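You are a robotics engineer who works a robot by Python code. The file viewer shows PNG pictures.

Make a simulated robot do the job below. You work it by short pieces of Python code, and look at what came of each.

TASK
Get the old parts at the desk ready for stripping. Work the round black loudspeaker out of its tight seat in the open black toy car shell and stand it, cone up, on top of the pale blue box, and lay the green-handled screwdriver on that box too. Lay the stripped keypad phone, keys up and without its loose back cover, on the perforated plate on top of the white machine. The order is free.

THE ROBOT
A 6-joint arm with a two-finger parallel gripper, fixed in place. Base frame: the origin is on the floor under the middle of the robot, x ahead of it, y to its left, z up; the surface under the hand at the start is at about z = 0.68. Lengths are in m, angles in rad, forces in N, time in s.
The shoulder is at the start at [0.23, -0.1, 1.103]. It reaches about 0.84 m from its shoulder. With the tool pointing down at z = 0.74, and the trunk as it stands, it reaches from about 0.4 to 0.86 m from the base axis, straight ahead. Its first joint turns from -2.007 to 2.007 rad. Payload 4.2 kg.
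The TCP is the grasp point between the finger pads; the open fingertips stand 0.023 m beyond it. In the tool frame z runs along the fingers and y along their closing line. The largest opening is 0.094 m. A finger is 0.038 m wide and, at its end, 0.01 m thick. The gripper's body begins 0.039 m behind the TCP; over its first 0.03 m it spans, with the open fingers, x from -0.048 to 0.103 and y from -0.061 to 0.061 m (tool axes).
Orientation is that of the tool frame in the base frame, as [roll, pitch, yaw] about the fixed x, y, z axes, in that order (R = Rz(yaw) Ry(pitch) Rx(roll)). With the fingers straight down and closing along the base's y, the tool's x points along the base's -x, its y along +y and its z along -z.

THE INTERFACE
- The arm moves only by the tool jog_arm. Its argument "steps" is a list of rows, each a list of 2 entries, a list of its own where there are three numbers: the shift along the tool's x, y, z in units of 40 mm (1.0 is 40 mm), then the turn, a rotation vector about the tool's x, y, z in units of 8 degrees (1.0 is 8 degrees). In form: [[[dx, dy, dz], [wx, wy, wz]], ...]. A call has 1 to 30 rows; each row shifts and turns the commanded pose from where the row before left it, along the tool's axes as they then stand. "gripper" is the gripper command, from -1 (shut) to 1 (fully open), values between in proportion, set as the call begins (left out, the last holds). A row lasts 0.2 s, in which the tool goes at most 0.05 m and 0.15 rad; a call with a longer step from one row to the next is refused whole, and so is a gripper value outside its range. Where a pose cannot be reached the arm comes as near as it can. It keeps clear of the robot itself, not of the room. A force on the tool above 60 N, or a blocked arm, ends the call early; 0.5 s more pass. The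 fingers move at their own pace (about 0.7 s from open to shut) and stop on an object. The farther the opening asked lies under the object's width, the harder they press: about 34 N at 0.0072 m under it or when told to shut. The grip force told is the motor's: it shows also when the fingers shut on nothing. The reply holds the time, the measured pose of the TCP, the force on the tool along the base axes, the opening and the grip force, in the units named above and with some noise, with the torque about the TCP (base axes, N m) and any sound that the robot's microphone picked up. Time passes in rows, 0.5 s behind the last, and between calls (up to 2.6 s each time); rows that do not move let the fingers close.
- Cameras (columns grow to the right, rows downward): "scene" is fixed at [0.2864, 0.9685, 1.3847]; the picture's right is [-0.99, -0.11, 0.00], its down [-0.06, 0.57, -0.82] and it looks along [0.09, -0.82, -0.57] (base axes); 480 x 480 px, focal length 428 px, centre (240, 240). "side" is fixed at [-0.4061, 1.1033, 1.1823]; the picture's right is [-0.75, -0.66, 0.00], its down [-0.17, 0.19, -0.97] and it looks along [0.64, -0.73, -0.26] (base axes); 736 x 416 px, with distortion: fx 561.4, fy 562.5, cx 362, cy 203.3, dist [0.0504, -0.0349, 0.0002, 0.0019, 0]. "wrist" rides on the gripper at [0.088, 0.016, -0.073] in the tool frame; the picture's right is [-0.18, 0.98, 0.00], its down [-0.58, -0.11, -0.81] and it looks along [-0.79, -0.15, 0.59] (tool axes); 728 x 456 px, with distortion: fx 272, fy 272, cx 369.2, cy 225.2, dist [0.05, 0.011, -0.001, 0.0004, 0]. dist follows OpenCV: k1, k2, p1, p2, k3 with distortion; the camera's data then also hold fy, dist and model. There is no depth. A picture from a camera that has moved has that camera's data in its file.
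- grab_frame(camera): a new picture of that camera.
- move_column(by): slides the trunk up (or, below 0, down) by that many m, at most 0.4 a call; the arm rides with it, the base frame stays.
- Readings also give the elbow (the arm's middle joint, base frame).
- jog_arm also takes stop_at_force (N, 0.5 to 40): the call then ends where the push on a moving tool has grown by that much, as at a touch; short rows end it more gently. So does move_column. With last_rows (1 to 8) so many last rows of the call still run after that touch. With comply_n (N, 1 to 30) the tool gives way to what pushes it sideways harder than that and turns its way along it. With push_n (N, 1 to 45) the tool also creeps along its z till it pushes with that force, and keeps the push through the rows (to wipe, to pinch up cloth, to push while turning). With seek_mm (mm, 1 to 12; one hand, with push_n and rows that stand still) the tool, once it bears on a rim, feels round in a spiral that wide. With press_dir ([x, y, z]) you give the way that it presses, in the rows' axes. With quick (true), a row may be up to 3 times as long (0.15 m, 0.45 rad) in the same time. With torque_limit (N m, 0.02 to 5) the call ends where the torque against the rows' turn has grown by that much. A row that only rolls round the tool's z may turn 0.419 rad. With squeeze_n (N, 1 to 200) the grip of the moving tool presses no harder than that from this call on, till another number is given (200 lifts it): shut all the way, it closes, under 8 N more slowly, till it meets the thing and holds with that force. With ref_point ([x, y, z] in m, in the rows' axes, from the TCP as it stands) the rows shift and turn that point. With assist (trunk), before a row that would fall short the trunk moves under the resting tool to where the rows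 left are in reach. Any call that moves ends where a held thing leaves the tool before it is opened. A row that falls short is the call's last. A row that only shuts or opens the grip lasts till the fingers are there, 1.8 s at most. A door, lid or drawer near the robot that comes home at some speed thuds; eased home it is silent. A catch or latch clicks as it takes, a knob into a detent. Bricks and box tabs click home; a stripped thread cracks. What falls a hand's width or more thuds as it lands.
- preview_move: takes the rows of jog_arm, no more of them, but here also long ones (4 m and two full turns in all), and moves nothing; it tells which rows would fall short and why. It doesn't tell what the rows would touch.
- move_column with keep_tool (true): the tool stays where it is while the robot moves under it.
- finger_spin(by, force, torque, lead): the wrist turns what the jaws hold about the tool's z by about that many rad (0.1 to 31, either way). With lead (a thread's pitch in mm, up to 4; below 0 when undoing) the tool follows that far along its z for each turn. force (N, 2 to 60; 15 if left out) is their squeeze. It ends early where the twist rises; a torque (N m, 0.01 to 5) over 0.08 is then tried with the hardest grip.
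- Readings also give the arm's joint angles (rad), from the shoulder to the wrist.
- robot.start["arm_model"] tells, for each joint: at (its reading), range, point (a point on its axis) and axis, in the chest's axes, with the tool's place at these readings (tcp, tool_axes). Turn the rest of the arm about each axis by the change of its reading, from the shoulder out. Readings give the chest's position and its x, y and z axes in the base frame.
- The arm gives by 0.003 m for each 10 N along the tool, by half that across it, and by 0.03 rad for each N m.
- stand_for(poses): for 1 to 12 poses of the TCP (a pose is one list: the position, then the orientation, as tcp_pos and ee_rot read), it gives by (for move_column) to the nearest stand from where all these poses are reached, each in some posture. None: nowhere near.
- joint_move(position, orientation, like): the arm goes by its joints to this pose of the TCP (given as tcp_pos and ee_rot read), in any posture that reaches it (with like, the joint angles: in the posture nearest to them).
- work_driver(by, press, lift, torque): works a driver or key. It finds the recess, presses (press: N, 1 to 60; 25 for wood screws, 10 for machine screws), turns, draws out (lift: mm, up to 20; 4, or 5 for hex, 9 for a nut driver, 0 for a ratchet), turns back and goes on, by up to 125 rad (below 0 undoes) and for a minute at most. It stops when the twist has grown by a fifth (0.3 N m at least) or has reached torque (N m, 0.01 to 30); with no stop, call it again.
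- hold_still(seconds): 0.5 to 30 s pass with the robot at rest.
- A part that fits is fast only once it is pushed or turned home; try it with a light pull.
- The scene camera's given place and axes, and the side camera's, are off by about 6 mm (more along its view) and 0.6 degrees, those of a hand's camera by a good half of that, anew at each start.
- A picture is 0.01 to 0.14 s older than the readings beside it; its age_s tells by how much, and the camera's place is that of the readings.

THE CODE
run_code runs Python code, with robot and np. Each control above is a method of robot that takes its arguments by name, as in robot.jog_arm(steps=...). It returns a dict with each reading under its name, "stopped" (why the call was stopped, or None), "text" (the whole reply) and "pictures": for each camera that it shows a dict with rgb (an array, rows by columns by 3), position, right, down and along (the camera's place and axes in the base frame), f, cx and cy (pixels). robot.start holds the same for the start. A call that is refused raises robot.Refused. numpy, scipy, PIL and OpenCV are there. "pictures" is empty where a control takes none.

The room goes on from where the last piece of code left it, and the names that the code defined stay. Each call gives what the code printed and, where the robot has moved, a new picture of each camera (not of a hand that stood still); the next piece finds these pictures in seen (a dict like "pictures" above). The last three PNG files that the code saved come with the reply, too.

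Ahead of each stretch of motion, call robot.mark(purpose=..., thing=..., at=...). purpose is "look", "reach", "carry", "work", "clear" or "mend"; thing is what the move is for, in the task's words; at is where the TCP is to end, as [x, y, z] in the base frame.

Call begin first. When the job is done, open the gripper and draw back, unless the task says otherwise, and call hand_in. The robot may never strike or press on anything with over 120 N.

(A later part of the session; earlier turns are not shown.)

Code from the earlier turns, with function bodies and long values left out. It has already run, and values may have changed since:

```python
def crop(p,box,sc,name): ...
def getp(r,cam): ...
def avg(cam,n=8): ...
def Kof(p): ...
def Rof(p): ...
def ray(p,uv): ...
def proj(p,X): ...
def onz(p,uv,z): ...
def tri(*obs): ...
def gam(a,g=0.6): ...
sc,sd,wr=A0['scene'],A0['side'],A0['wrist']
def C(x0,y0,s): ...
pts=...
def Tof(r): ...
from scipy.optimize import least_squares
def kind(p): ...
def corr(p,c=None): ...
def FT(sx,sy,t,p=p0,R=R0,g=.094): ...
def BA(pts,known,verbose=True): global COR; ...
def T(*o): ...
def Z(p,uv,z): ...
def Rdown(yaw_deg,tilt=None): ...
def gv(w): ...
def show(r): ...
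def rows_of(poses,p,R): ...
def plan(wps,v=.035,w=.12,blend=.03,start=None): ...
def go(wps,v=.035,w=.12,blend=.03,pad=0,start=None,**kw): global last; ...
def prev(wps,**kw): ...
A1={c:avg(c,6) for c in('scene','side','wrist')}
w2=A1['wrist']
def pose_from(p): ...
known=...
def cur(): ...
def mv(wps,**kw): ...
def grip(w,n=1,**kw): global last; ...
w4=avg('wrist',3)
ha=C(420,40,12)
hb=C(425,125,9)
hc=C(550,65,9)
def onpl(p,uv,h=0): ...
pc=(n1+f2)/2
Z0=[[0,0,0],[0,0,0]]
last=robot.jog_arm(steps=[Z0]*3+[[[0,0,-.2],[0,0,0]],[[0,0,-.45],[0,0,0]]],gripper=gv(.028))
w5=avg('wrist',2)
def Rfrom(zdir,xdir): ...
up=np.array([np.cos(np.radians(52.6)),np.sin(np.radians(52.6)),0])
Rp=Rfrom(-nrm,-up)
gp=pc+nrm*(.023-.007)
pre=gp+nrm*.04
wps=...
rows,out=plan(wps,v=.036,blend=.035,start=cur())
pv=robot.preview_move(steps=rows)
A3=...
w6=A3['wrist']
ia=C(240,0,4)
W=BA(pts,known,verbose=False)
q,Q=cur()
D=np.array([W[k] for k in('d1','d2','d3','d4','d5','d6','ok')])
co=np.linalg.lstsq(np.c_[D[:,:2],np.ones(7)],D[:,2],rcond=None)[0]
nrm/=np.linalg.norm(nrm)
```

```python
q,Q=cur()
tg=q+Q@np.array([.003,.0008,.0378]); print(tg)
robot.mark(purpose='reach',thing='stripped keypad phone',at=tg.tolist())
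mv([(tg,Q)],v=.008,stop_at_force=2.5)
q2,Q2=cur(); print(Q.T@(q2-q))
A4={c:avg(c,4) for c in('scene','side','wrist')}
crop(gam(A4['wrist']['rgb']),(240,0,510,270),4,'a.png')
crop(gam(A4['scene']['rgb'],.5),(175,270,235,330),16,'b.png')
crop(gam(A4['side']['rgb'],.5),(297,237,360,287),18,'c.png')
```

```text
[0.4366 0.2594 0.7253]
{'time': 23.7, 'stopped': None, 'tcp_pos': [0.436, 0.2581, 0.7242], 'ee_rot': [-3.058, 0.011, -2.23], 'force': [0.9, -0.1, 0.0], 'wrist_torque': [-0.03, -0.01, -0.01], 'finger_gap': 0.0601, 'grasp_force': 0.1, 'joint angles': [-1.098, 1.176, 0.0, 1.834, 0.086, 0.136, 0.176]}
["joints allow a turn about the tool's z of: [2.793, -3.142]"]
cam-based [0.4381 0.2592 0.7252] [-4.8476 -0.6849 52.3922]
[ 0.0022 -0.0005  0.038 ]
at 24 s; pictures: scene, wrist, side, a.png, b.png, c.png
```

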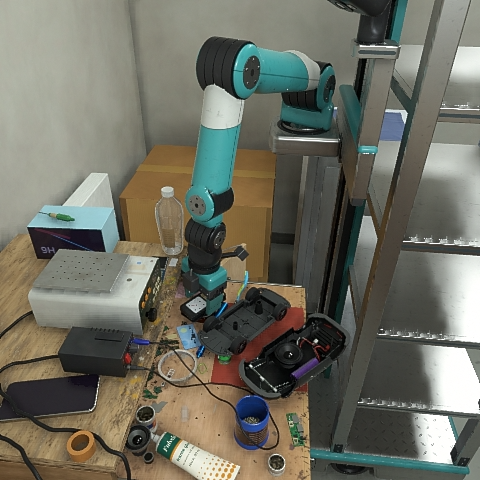

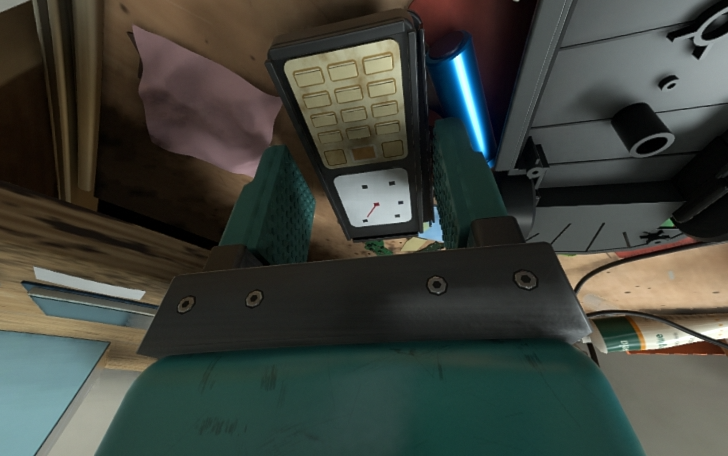

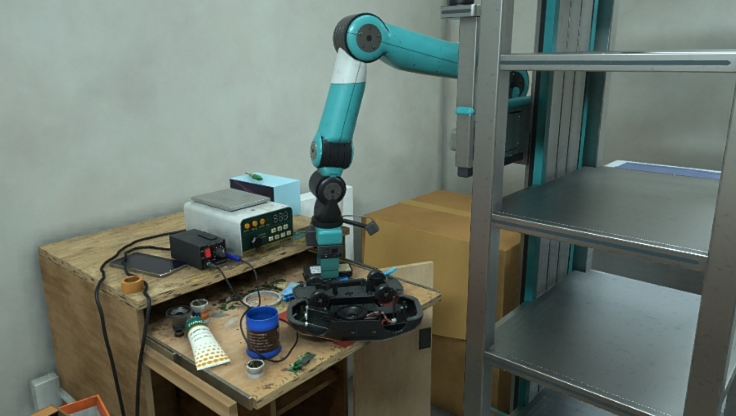

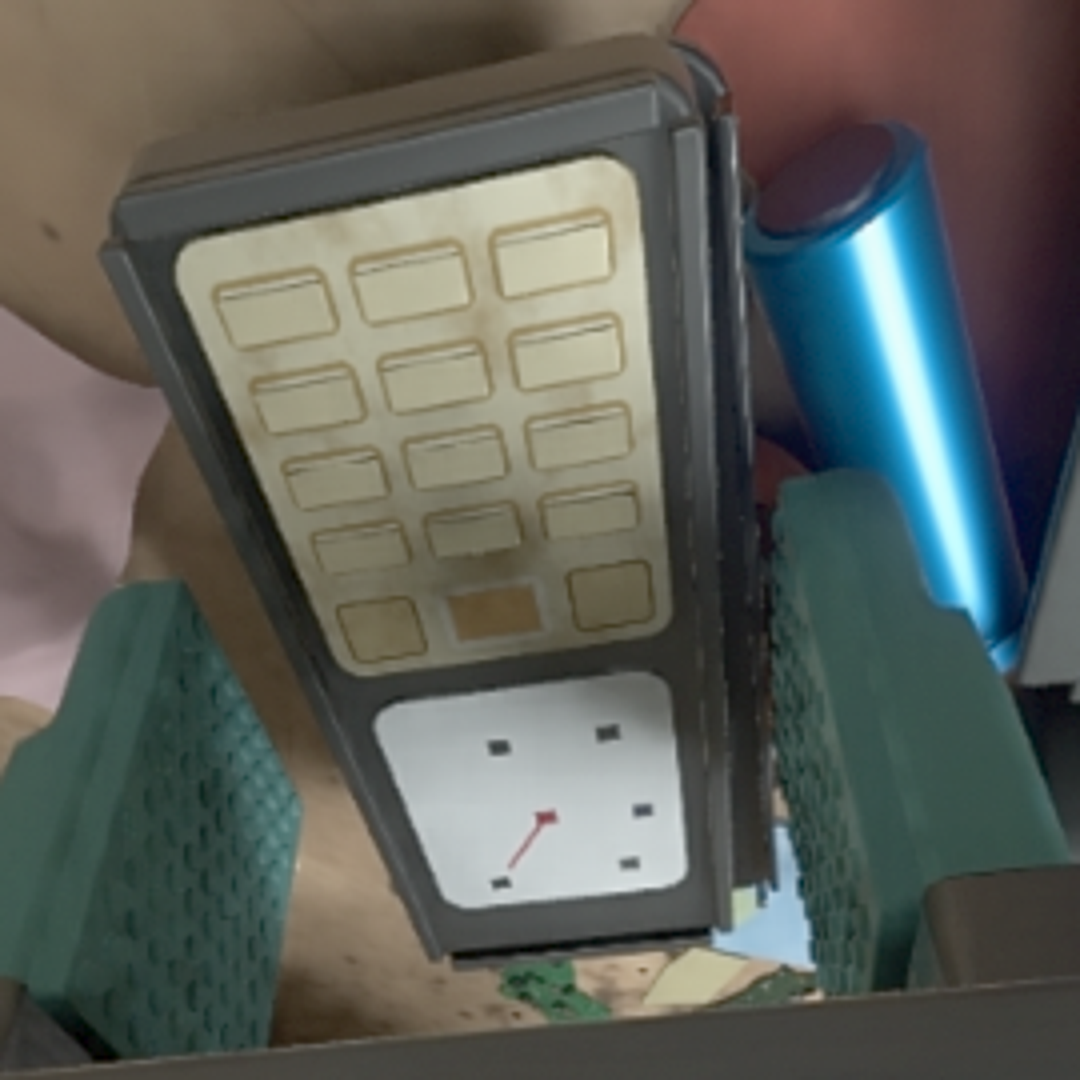

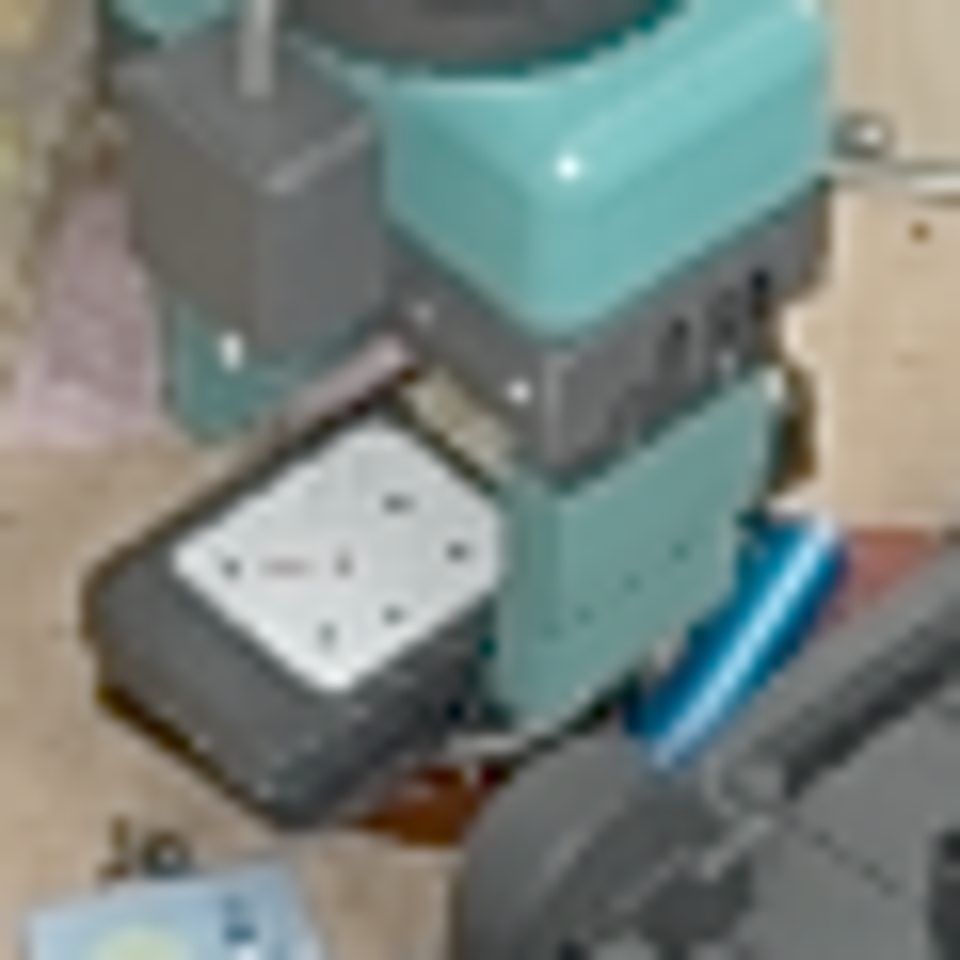

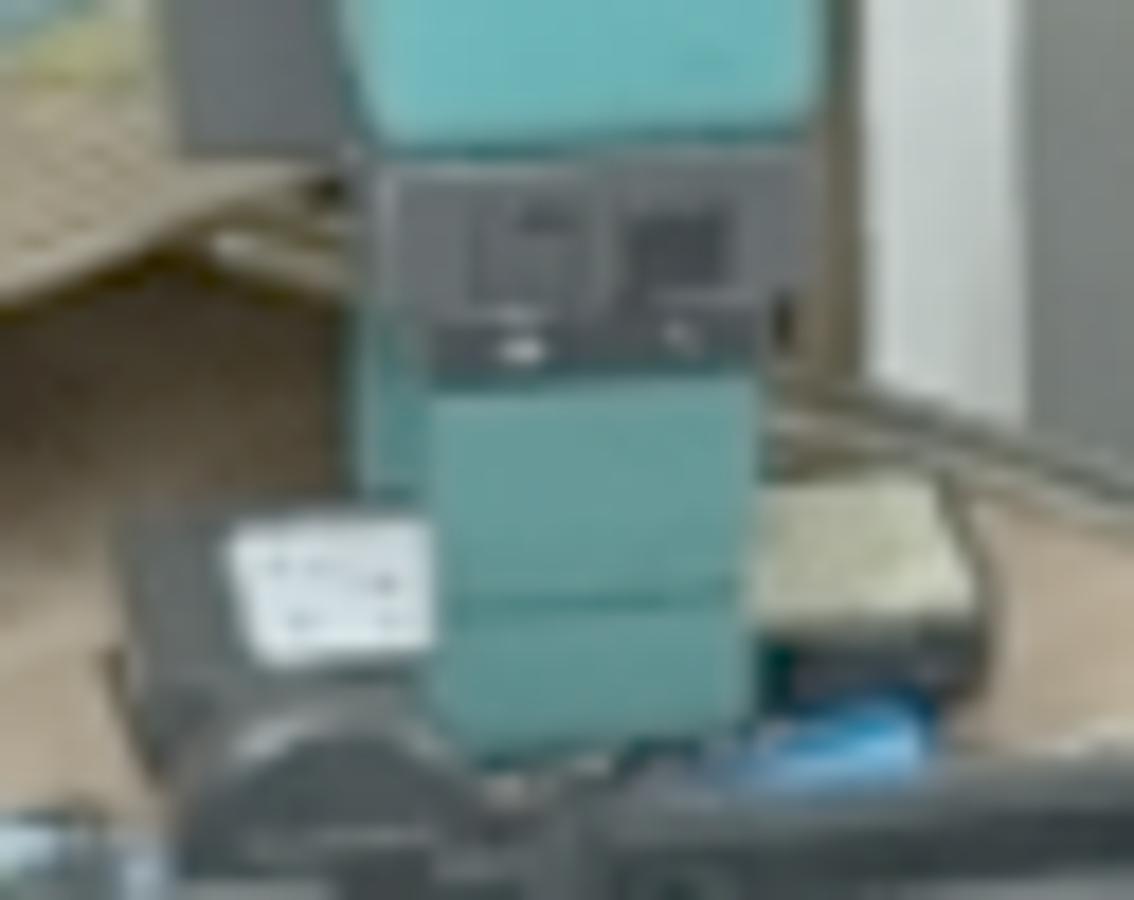

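```python
w7=A4['wrist']; q,Q=cur()
obs=dict(d1=(546,818),d2=(608,733),d3=(501,883),d4=(629,863),d5=(643,810),d6=(499,747),ok=(495,612),f2=(431,962),n2=(733,929),cov2=(777,886),f0=(98,252))
for k,uv in obs.items():
    X,e=T(pts[k][-1],(w7,ia(*uv))); X2,e2=T(*(pts[k]+[(w7,ia(*uv))]))
    print(k,Q.T@(X-q),Q.T@(X2-q))
X,e=T((w2,ha(512,195)),(w7,ia(736,118)),(w4,hb(633,200))); print('cov0',Q.T@(X-q),e)
X,e=T((w2,ha(462,322)),(w7,ia(698,128)),(w4,hb(592,350))); print('n0',Q.T@(X-q),e)
for s in[(1,1),(1,-1),(-1,-1),(-1,1)]: print(s,(proj(corr(w7),FT(*s,0,q,Q,.0601))[0]-(240,0))*4)
```

```text
d1 [-0.0192  0.0013  0.0172] [-0.0201  0.0013  0.0182]
d2 [-0.006   0.0105  0.0176] [-0.0062  0.0106  0.018 ]
d3 [-0.0319 -0.0068  0.0175] [-0.0328 -0.0072  0.0181]
d4 [-0.0313  0.0107  0.0183] [-0.0312  0.0108  0.0179]
d5 [-0.0203  0.0134  0.0177] [-0.021   0.0133  0.0186]
d6 [-0.0055 -0.0022  0.017 ] [-0.0064 -0.0023  0.018 ]
ok [0.0128 0.0008 0.018 ] [0.013  0.001  0.0177]
f2 [-0.0493 -0.0207  0.0174] [-0.0503 -0.0209  0.0181]
n2 [-0.0488  0.0241  0.0178] [-0.0492  0.0241  0.0181]
cov2 [-0.0496  0.0314  0.0253] [-0.05    0.0314  0.0257]
f0 [ 0.0517 -0.0215  0.0151] [ 0.0509 -0.0228  0.0185]
cov0 [0.049  0.0254 0.0259] [0.0003795019513961039, 0.0006892292649161519, 0.0006445865550242412]
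n0 [0.051  0.0223 0.0196] [0.0001941753998636624, 0.000449994625328728, 0.000457785948582283]
(1, 1) [783.7489 483.4684]
(1, -1) [194.3864 572.3756]
(-1, -1) [312.6752 810.022 ]
(-1, 1) [775.1084 756.1215]
at 24 s; pictures: none, as the robot has not moved
```

```python
last=robot.jog_arm(steps=[[[0,.001/.04,.0003/.04],[0,0,0]]]+[Z0]*3,gripper=-1,squeeze_n=14); show(last)
w8=avg('wrist',2); crop(gam(w8['rgb']),(240,0,510,270),3,'a.png')
if .041<last['finger_gap']<.048 and last['grasp_force']>8:
    q,Q=cur(); qg,Qg=q,Q
    robot.mark(purpose='carry',thing='stripped keypad phone',at=[0.655,0.353,0.884])
    mv([(q-Q[:,2]*.03,Q)],v=.008)
    A5={c:avg(c,4) for c in('scene','side','wrist')}
    crop(gam(A5['wrist']['rgb']),(240,0,510,270),3,'b.png')
    crop(gam(A5['side']['rgb'],.5),(287,227,370,297),12,'c.png')
```

```text
{'time': 24.7, 'stopped': None, 'tcp_pos': [0.4368, 0.2588, 0.7249], 'ee_rot': [-3.058, 0.011, -2.23], 'force': [0.1, 0.0, 0.8], 'wrist_torque': [-0.03, -0.03, -0.01], 'finger_gap': 0.0457, 'grasp_force': 12.3, 'joint angles': [-1.1, 1.176, 0.0, 1.833, 0.086, 0.138, 0.178]}
['mean force: [-0.14, 0.34, 0.37]', "joints allow a turn about the tool's z of: [2.793, -3.142]"]
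{'time': 26.2, 'stopped': None, 'tcp_pos': [0.4342, 0.26, 0.7562], 'ee_rot': [-3.058, 0.011, -2.23], 'force': [-0.2, 0.1, 0.0], 'wrist_torque': [-0.01, -0.02, -0.03], 'finger_gap': 0.0453, 'grasp_force': 12.3, 'joint angles': [-1.108, 1.093, 0.0, 1.885, 0.086, 0.171, 0.182]}
["joints allow a turn about the tool's z of: [2.793, -3.142]"]
cam-based [0.4336 0.261  0.7557] [-4.7873 -0.507  52.4311]
at 26 s; pictures: scene, wrist, side, a.png, b.png, c.png
```

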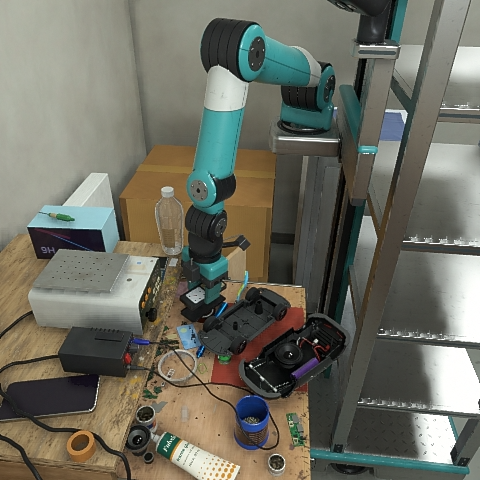

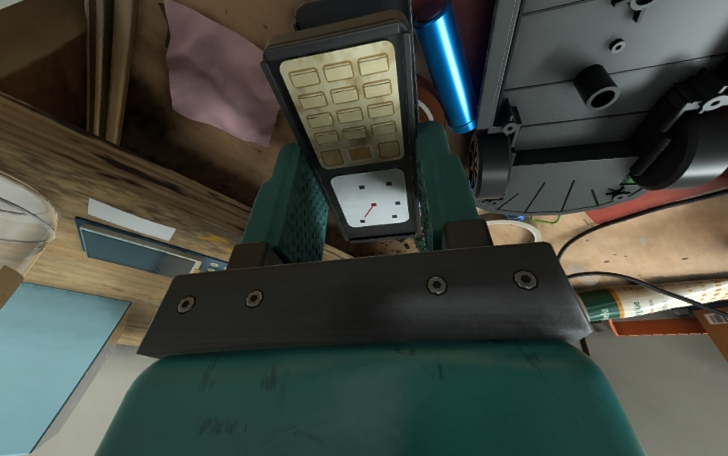

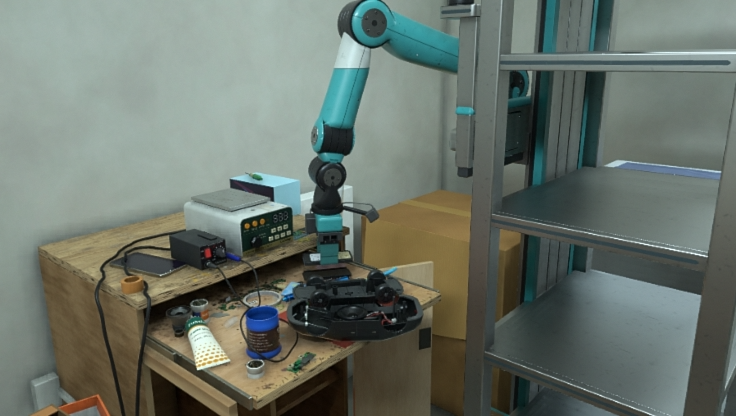

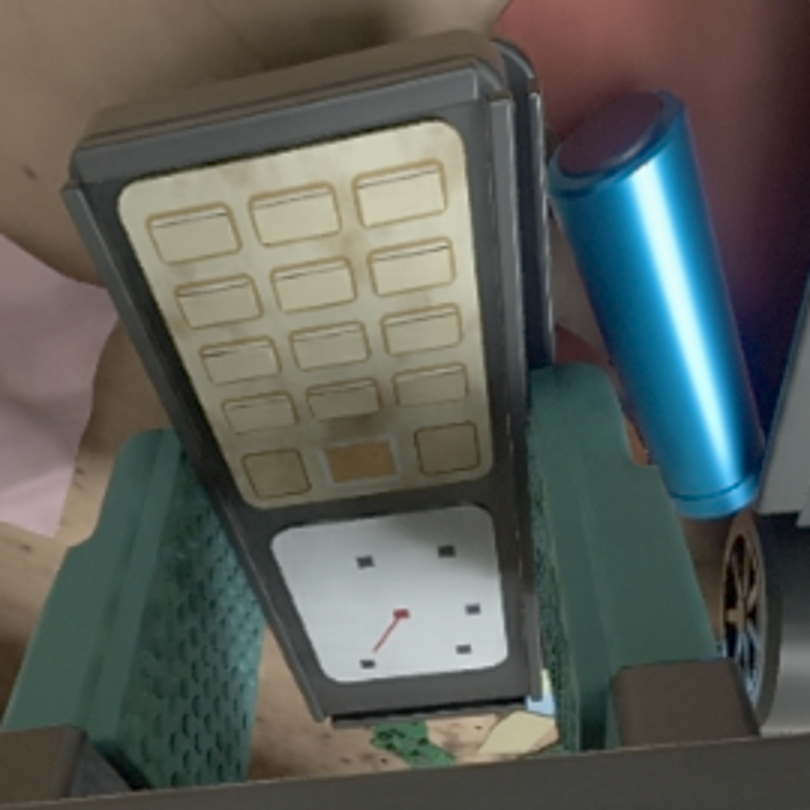

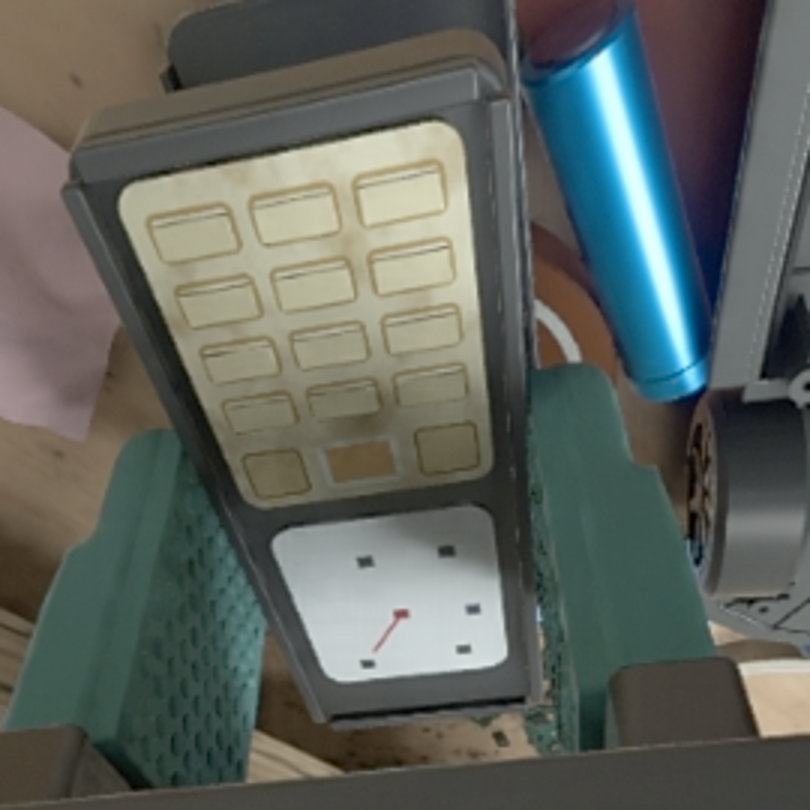

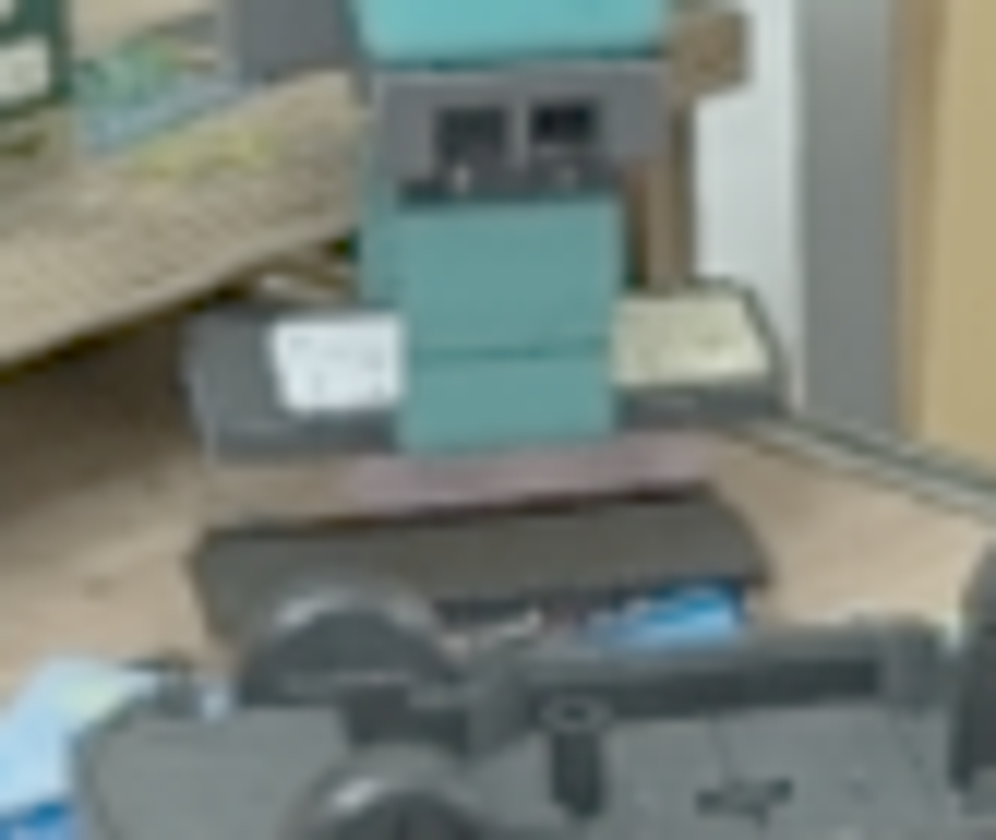

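```python
plc=np.mean([W[k] for k in('pl_fl','pl_fr','pl_br','pl_bl')],0); print(plc,[W[k] for k in('box_fl','box_fr','box_br','box_bl','spk')])
wps=[([0.435,0.268,0.82],Rdown(50)),([0.45,0.28,0.935],Rdown(38)),([0.645,0.352,0.935],Rdown(10)),([0.653,0.356,0.899],Rdown(10))]
rows,out=plan(wps,v=.032,blend=.035,start=cur()); pv=robot.preview_move(steps=rows); print(len(rows),pv['text'])
if 'every row is in reach' in pv['text']:
    robot.mark(purpose='carry',thing='stripped keypad phone',at=[0.653,0.356,0.883])
    mv(wps,v=.032,blend=.035)
    A6={c:avg(c,4) for c in('scene','side','wrist')}
    crop(A6['scene'],(20,200,160,320),8,'a.png'); crop(A6['side'],(175,140,295,230),9,'b.png')
```

```text
[0.6523 0.3564 0.8559] [array([0.8416, 0.222 , 0.8505]), array([0.6713, 0.2126, 0.8528]), array([0.6773, 0.119 , 0.8531]), array([0.8471, 0.1291, 0.8523]), array([0.2404, 0.3911, 0.7107])]
15 every row is in reach
{'time': 29.6, 'stopped': None, 'tcp_pos': [0.6533, 0.3562, 0.8992], 'ee_rot': [3.14, 0.001, -2.968], 'force': [0.5, 0.4, 0.4], 'wrist_torque': [-0.01, 0.02, 0.02], 'finger_gap': 0.0453, 'grasp_force': 12.1, 'joint angles': [-0.822, 1.173, 0.0, 0.939, 0.0, 1.028, 0.649]}
["joints allow a turn about the tool's z of: [2.269, -3.665]"]
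cam-based [0.6555 0.3555 0.8999] [ 0.0105 -0.1285 10.1188]
at 30 s; pictures: scene, wrist, side, a.png, b.png
```

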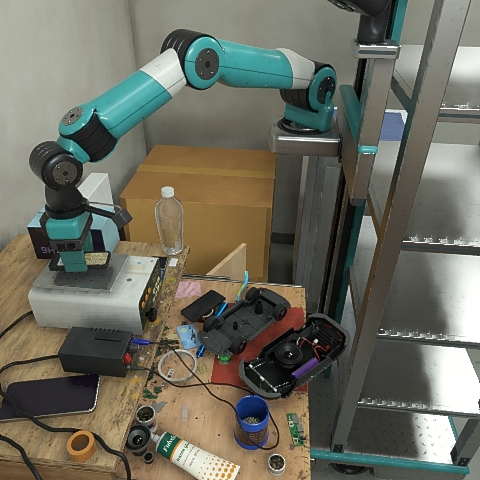

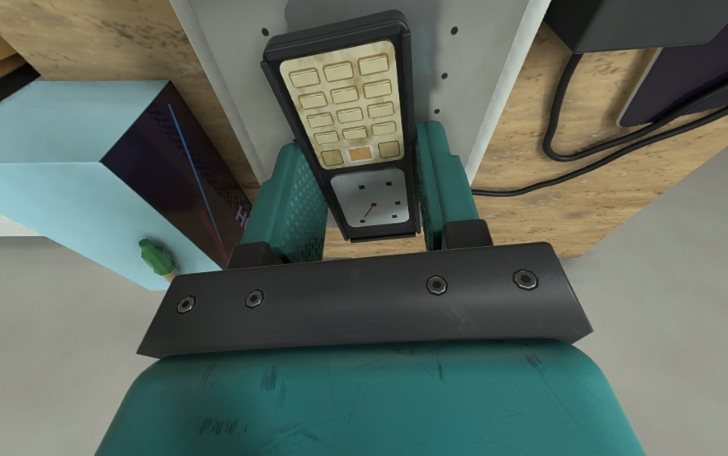

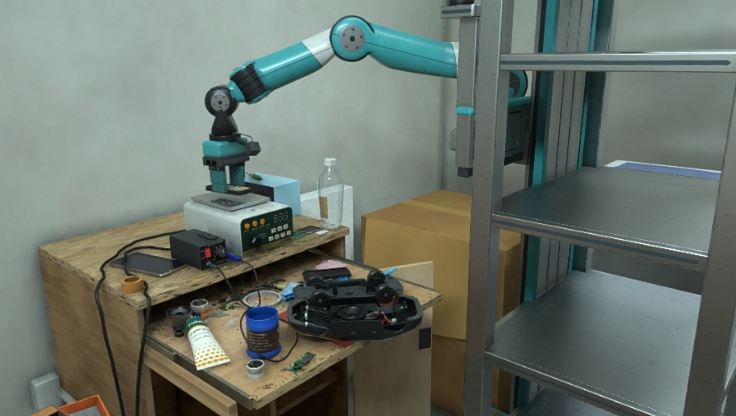

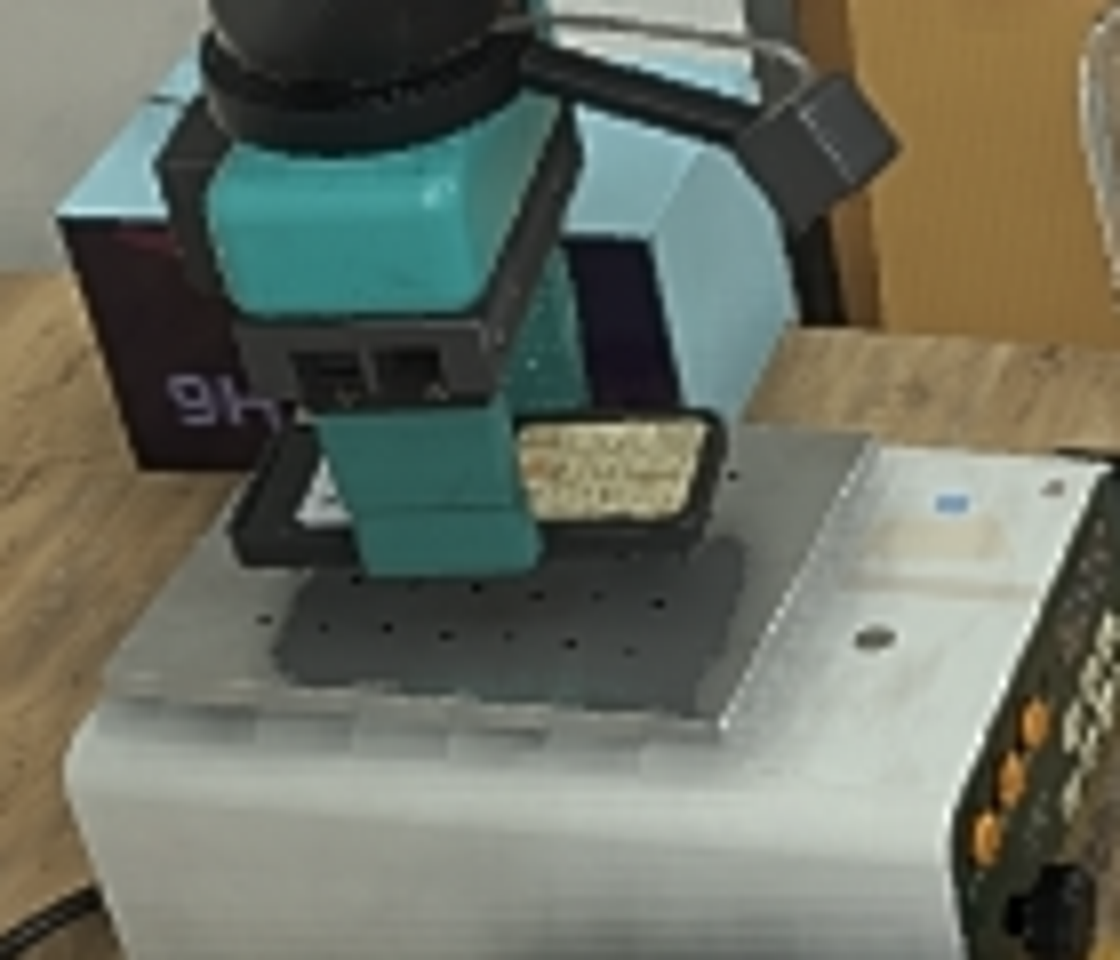

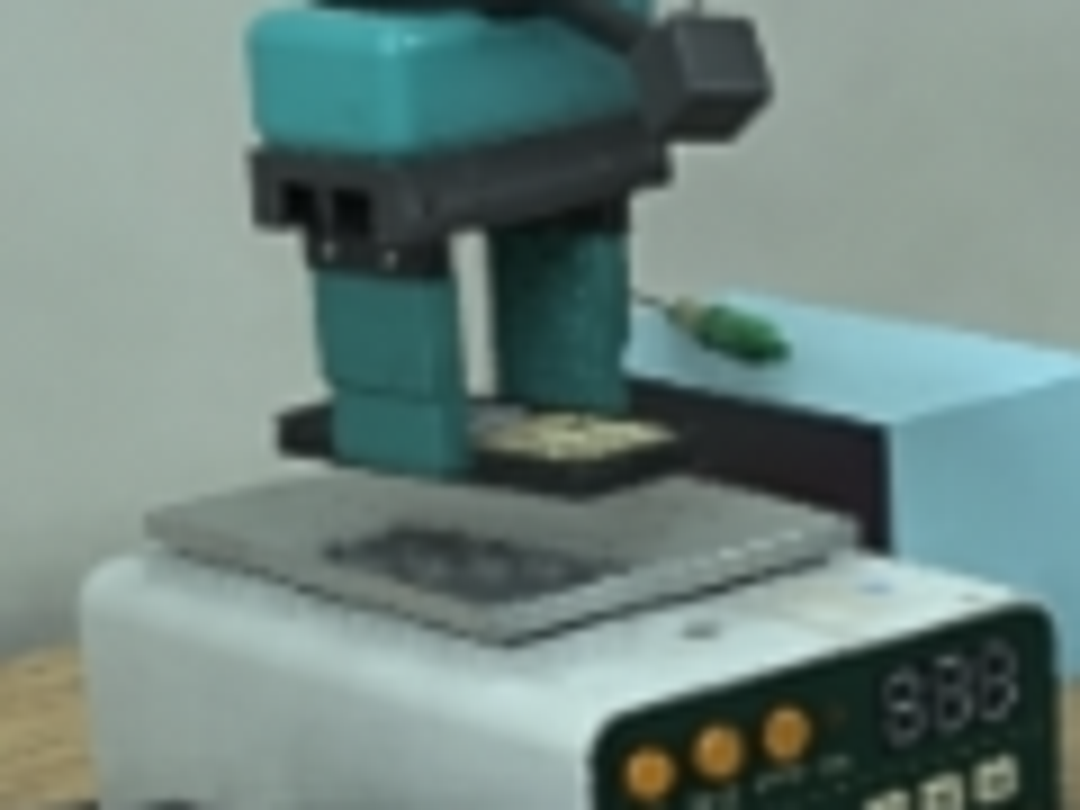

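```python
q,Q=cur()
mv([(q+[-.001,0,-.021],Q)],v=.0025,stop_at_force=2)
B={c:avg(c,12) for c in('scene','side')}
crop(gam(B['scene']['rgb'],.5),(232,305,356,405),9,'a.png')
crop(gam(B['side']['rgb'],.5),(280,280,430,350),8,'b.png')
```

```text
{'time': 31.8, 'stopped': "stopped in row 8: the force on the tool changed by as much as was asked; the commanded pose now lies on the row's line, as far along as the tool got", 'tcp_pos': [0.653, 0.3553, 0.8852], 'ee_rot': [3.141, 0.001, -2.968], 'force': [0.1, 0.2, 0.1], 'wrist_torque': [-0.01, -0.03, 0.01], 'finger_gap': 0.0453, 'grasp_force': 12.5, 'joint angles': [-0.824, 1.197, 0.0, 0.937, 0.002, 1.007, 0.648]}
["joints allow a turn about the tool's z of: [2.269, -3.665]", "stopped in row 8: the force on the tool changed by as much as was asked; the commanded pose now lies on the row's line, as far along as the tool got"]
cam-based [0.6526 0.3557 0.8856] [ 0.0105 -0.0387 10.2699]
at 32 s; pictures: scene, wrist, side, a.png, b.png
```

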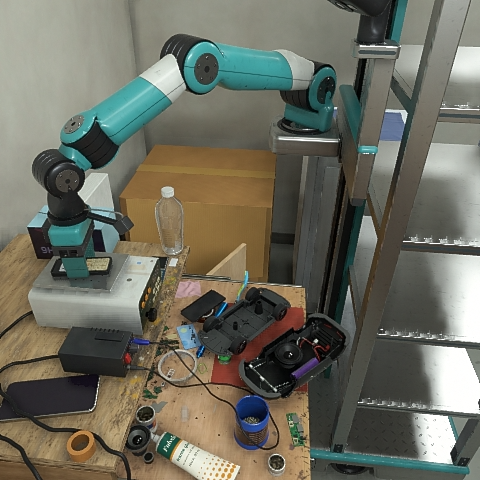

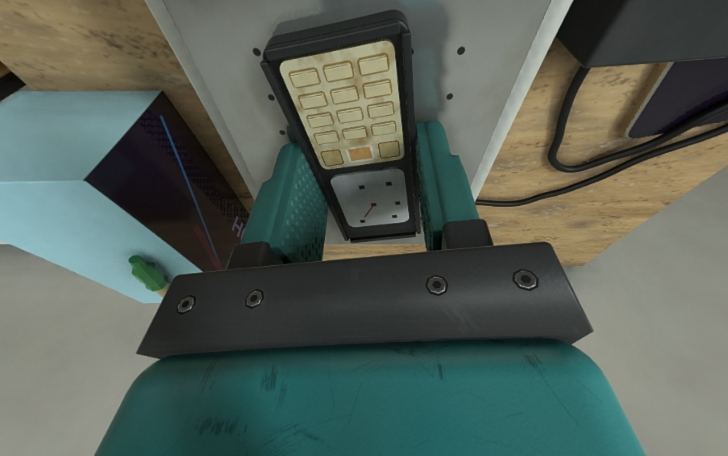

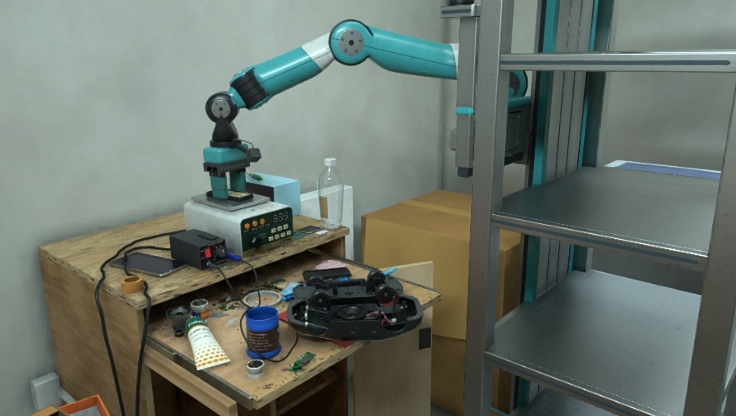

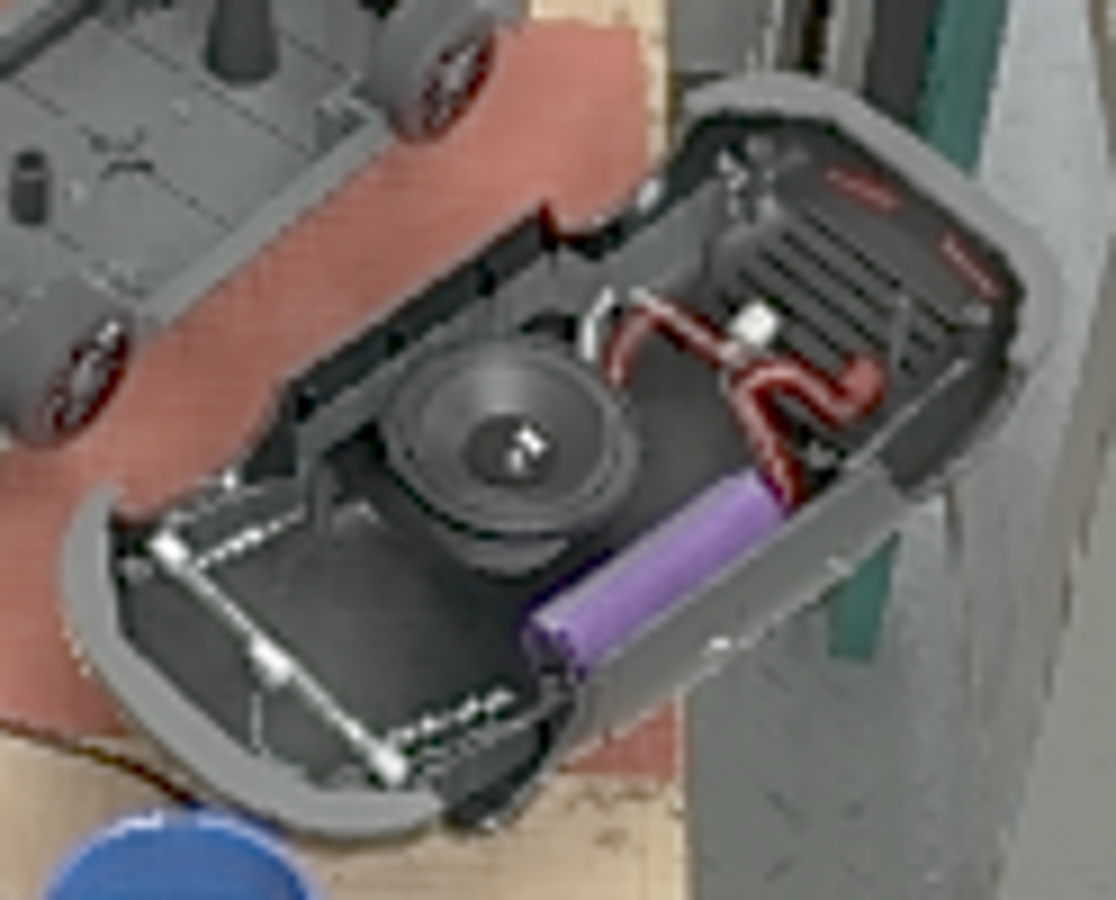

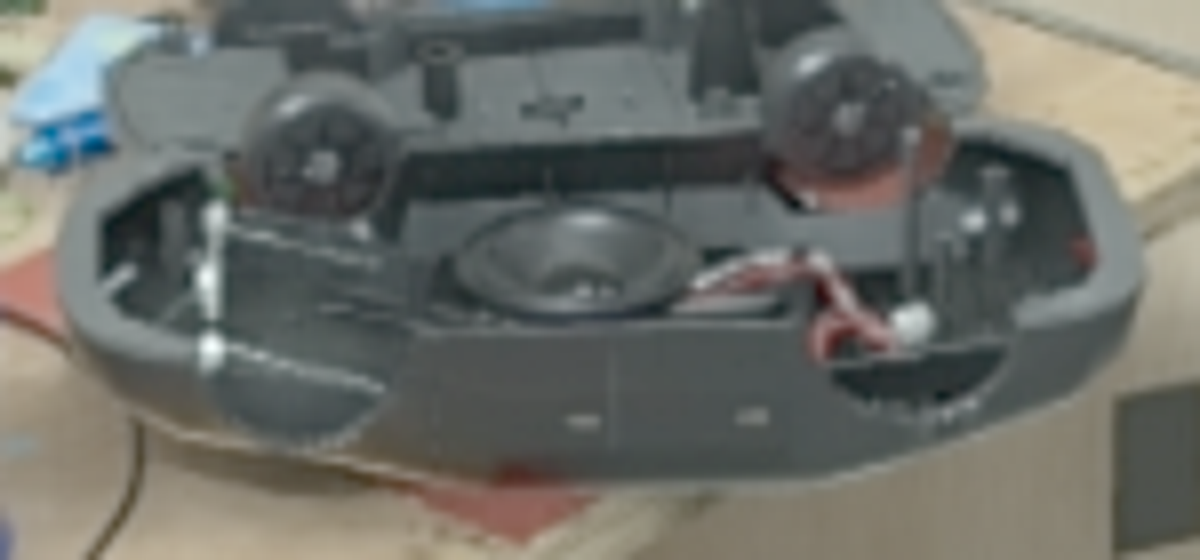

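```python
ja=C(232,305,9); jb=C(280,280,8)
def circfit(obs,x0):
    def res(x):
        r=[]
        for p,uv in obs:
            P=Z(p,uv,x[2]); r.append(np.linalg.norm(P[:2]-x[:2])-x[3])
        return r
    s=least_squares(res,x0); return s.x,np.round(s.fun,4)
ob=[(sc,ja(*a)) for a in[(380,430),(638,445),(510,333),(520,535),(420,360),(600,370),(600,510),(420,500)]]+[(sd,jb(*a)) for a in[(452,265),(700,260),(575,203),(575,318)]]
print(circfit(ob,[.24,.39,.71,.028]))
for n,a,b in [('far wall rear',(546,206),(770,135)),('far wall front',(284,384),(402,152)),('near wall rear',(868,455),(800,322)),('near wall front',(586,684),(418,331)),('wire top',(630,296),(790,262)),('post',(903,300),(912,132)),('conn',(755,322),(912,324)),('ax1',(168,548),(215,213)),('ax2',(392,763),(210,351)),('bumper',(440,802),(190,345)),('bumper2',(1040,340),(1022,305))]:
    print(n,T((sc,ja(*a)),(sd,jb(*b))))
print('batt',Z(sc,ja(548,645),.70),Z(sc,ja(770,490),.70))
print('ends',Z(sc,ja(180,760),.73),Z(sc,ja(950,160),.73))
print('tray edge',Z(sc,ja(688,890),.68),Z(sc,ja(668,10),.68))
print('seat',Z(sc,ja(510,575),.695),Z(sc,ja(510,575),.69))
print('shelf',T((sc,(404,240)),(sd,(492,214))),T((sc,(378,330)),(sd,(487,352))))
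```

```text
(array([0.2402, 0.3912, 0.7116, 0.0286]), array([ 0.0002, -0.0003, -0.0002, -0.0002, -0.0013, -0.0003, -0.0008,
        0.0001, -0.0001,  0.0006,  0.0013,  0.001 ]))
far wall rear (array([0.2331, 0.3308, 0.7227]), [0.0017461148020441006, 0.0017461148020439922])
far wall front (array([0.2908, 0.3965, 0.7254]), [0.0003444296049839948, 0.0003444296049839788])
near wall rear (array([0.1639, 0.4003, 0.7248]), [0.0004924531366040137, 0.0004924531366040462])
near wall front (array([0.2233, 0.4629, 0.7244]), [0.002653167346887336, 0.0026531673468873657])
wire top (array([0.2132, 0.3431, 0.7033]), [0.001963701262844217, 0.0019637012628441236])
post (array([0.1569, 0.3774, 0.7586]), [0.00633122726602144, 0.006331227266021449])
conn (array([0.1825, 0.3369, 0.6939]), [0.0004395473856926425, 0.00043954738569258154])
ax1 (array([0.3124, 0.4374, 0.7176]), [0.00029195682747634586, 0.0002919568274764147])
ax2 (array([0.2627, 0.4851, 0.7174]), [0.00048069117079764707, 0.0004806911707976763])
bumper (array([0.2531, 0.4998, 0.7275]), [0.00013574774633874062, 0.00013574774633888972])
bumper2 (array([0.1256, 0.3694, 0.7307]), [0.001470907817143541, 0.001470907817143665])
batt [0.2302 0.4385 0.7   ] [0.1815 0.3909 0.7   ]
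ends [0.3047 0.4981 0.73  ] [0.1406 0.3139 0.73  ]
tray edge [0.1992 0.4805 0.68  ] [0.1996 0.2183 0.68  ]
seat [0.2383 0.4171 0.695 ] [0.238  0.4131 0.69  ]
shelf (array([0.035 , 0.2574, 0.912 ]), [0.0006993440427544008, 0.000699344042754302]) (array([0.0332, 0.2489, 0.6497]), [0.0029664318480009514, 0.002966431848000984])
at 32 s; pictures: none, as the robot has not moved
```

```python
crop(sc,(300,0,480,220),5,'a.png'); crop(sd,(400,0,600,200),5,'b.png')
Rk=Rdown(-42.5)
wps=[([0.645,0.357,0.94],Rdown(8)),([0.42,0.38,0.93],Rdown(-20)),([0.255,0.39,0.85],Rk),([0.2405,0.391,0.78],Rk)]
rows,out=plan(wps,v=.034,blend=.03,start=cur()); pv=robot.preview_move(steps=rows); print(len(rows),pv['text'])
def elbow(tcp,R):
    w=np.array(tcp)-R[:,2]*.177; s=np.array([.2303,-.0992,1.1027]); d=w-s; L=np.linalg.norm(d); a,b=.3517,.3123
    x=(a*a-b*b+L*L)/(2*L); h=np.sqrt(max(a*a-x*x,0)); e=d/L; n=np.array([0,0,1.])-e*e[2]; n/=np.linalg.norm(n); return s+e*x+n*h
print(elbow(*Tof(last)),last['elbow'])
for o in out[-8:]: print(o[0],elbow(*o))
print(elbow([.24,.391,.727],Rk))
def ony(p,uv,y):
    o,v=ray(corr(p),uv); return o+v*(y-o[1])/v[1]
for uv in[(351,48),(399,50),(358,30),(340,0),(358,100)]: print(uv,ony(sc,uv,.21),ony(sc,uv,.18),ony(sc,uv,.24))
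crop(A1['scene'],(180,0,400,120),5,'c.png')
```

```text
18 would fall short: row 13, 14, 15, 16, 17, 18 (row 13: the arm would meet the robot's body; short by 0.032 m and 0.07 rad; another posture of the arm reaches the last pose; with assist the robot looks for a place from which the rows are in reach)
[0.461  0.1489 1.1971] [0.4617, 0.148, 1.1962]
[0.3737 0.3828 0.9076] [0.3116 0.1742 1.3085]
[0.3447 0.3846 0.8935] [0.2968 0.1819 1.3033]
[0.3157 0.3863 0.8794] [0.2811 0.1898 1.2966]
[0.2867 0.3881 0.8654] [0.2646 0.1973 1.2887]
[0.2621 0.3896 0.8478] [0.2502 0.2057 1.2769]
[0.2491 0.3904 0.8212] [0.2424 0.2164 1.2575]
[0.2433 0.3908 0.7938] [0.239  0.2261 1.2361]
[0.2405 0.391  0.78  ] [0.2372 0.2305 1.2249]
[0.2371 0.2439 1.1795]
(351, 48) [0.1846 0.21   1.2454] [0.1807 0.18   1.2399] [0.1884 0.24   1.2509]
(399, 50) [0.1087 0.21   1.245 ] [0.1019 0.18   1.2395] [0.1155 0.24   1.2505]
(358, 30) [0.1779 0.21   1.272 ] [0.1738 0.18   1.2676] [0.182  0.24   1.2765]
(340, 0) [0.2119 0.21   1.3128] [0.2091 0.18   1.3099] [0.2146 0.24   1.3156]
(358, 100) [0.1596 0.21   1.163 ] [0.1548 0.18   1.1543] [0.1644 0.24   1.1718]
at 32 s; pictures: scene, wrist, side, a.png, b.png, c.png
```

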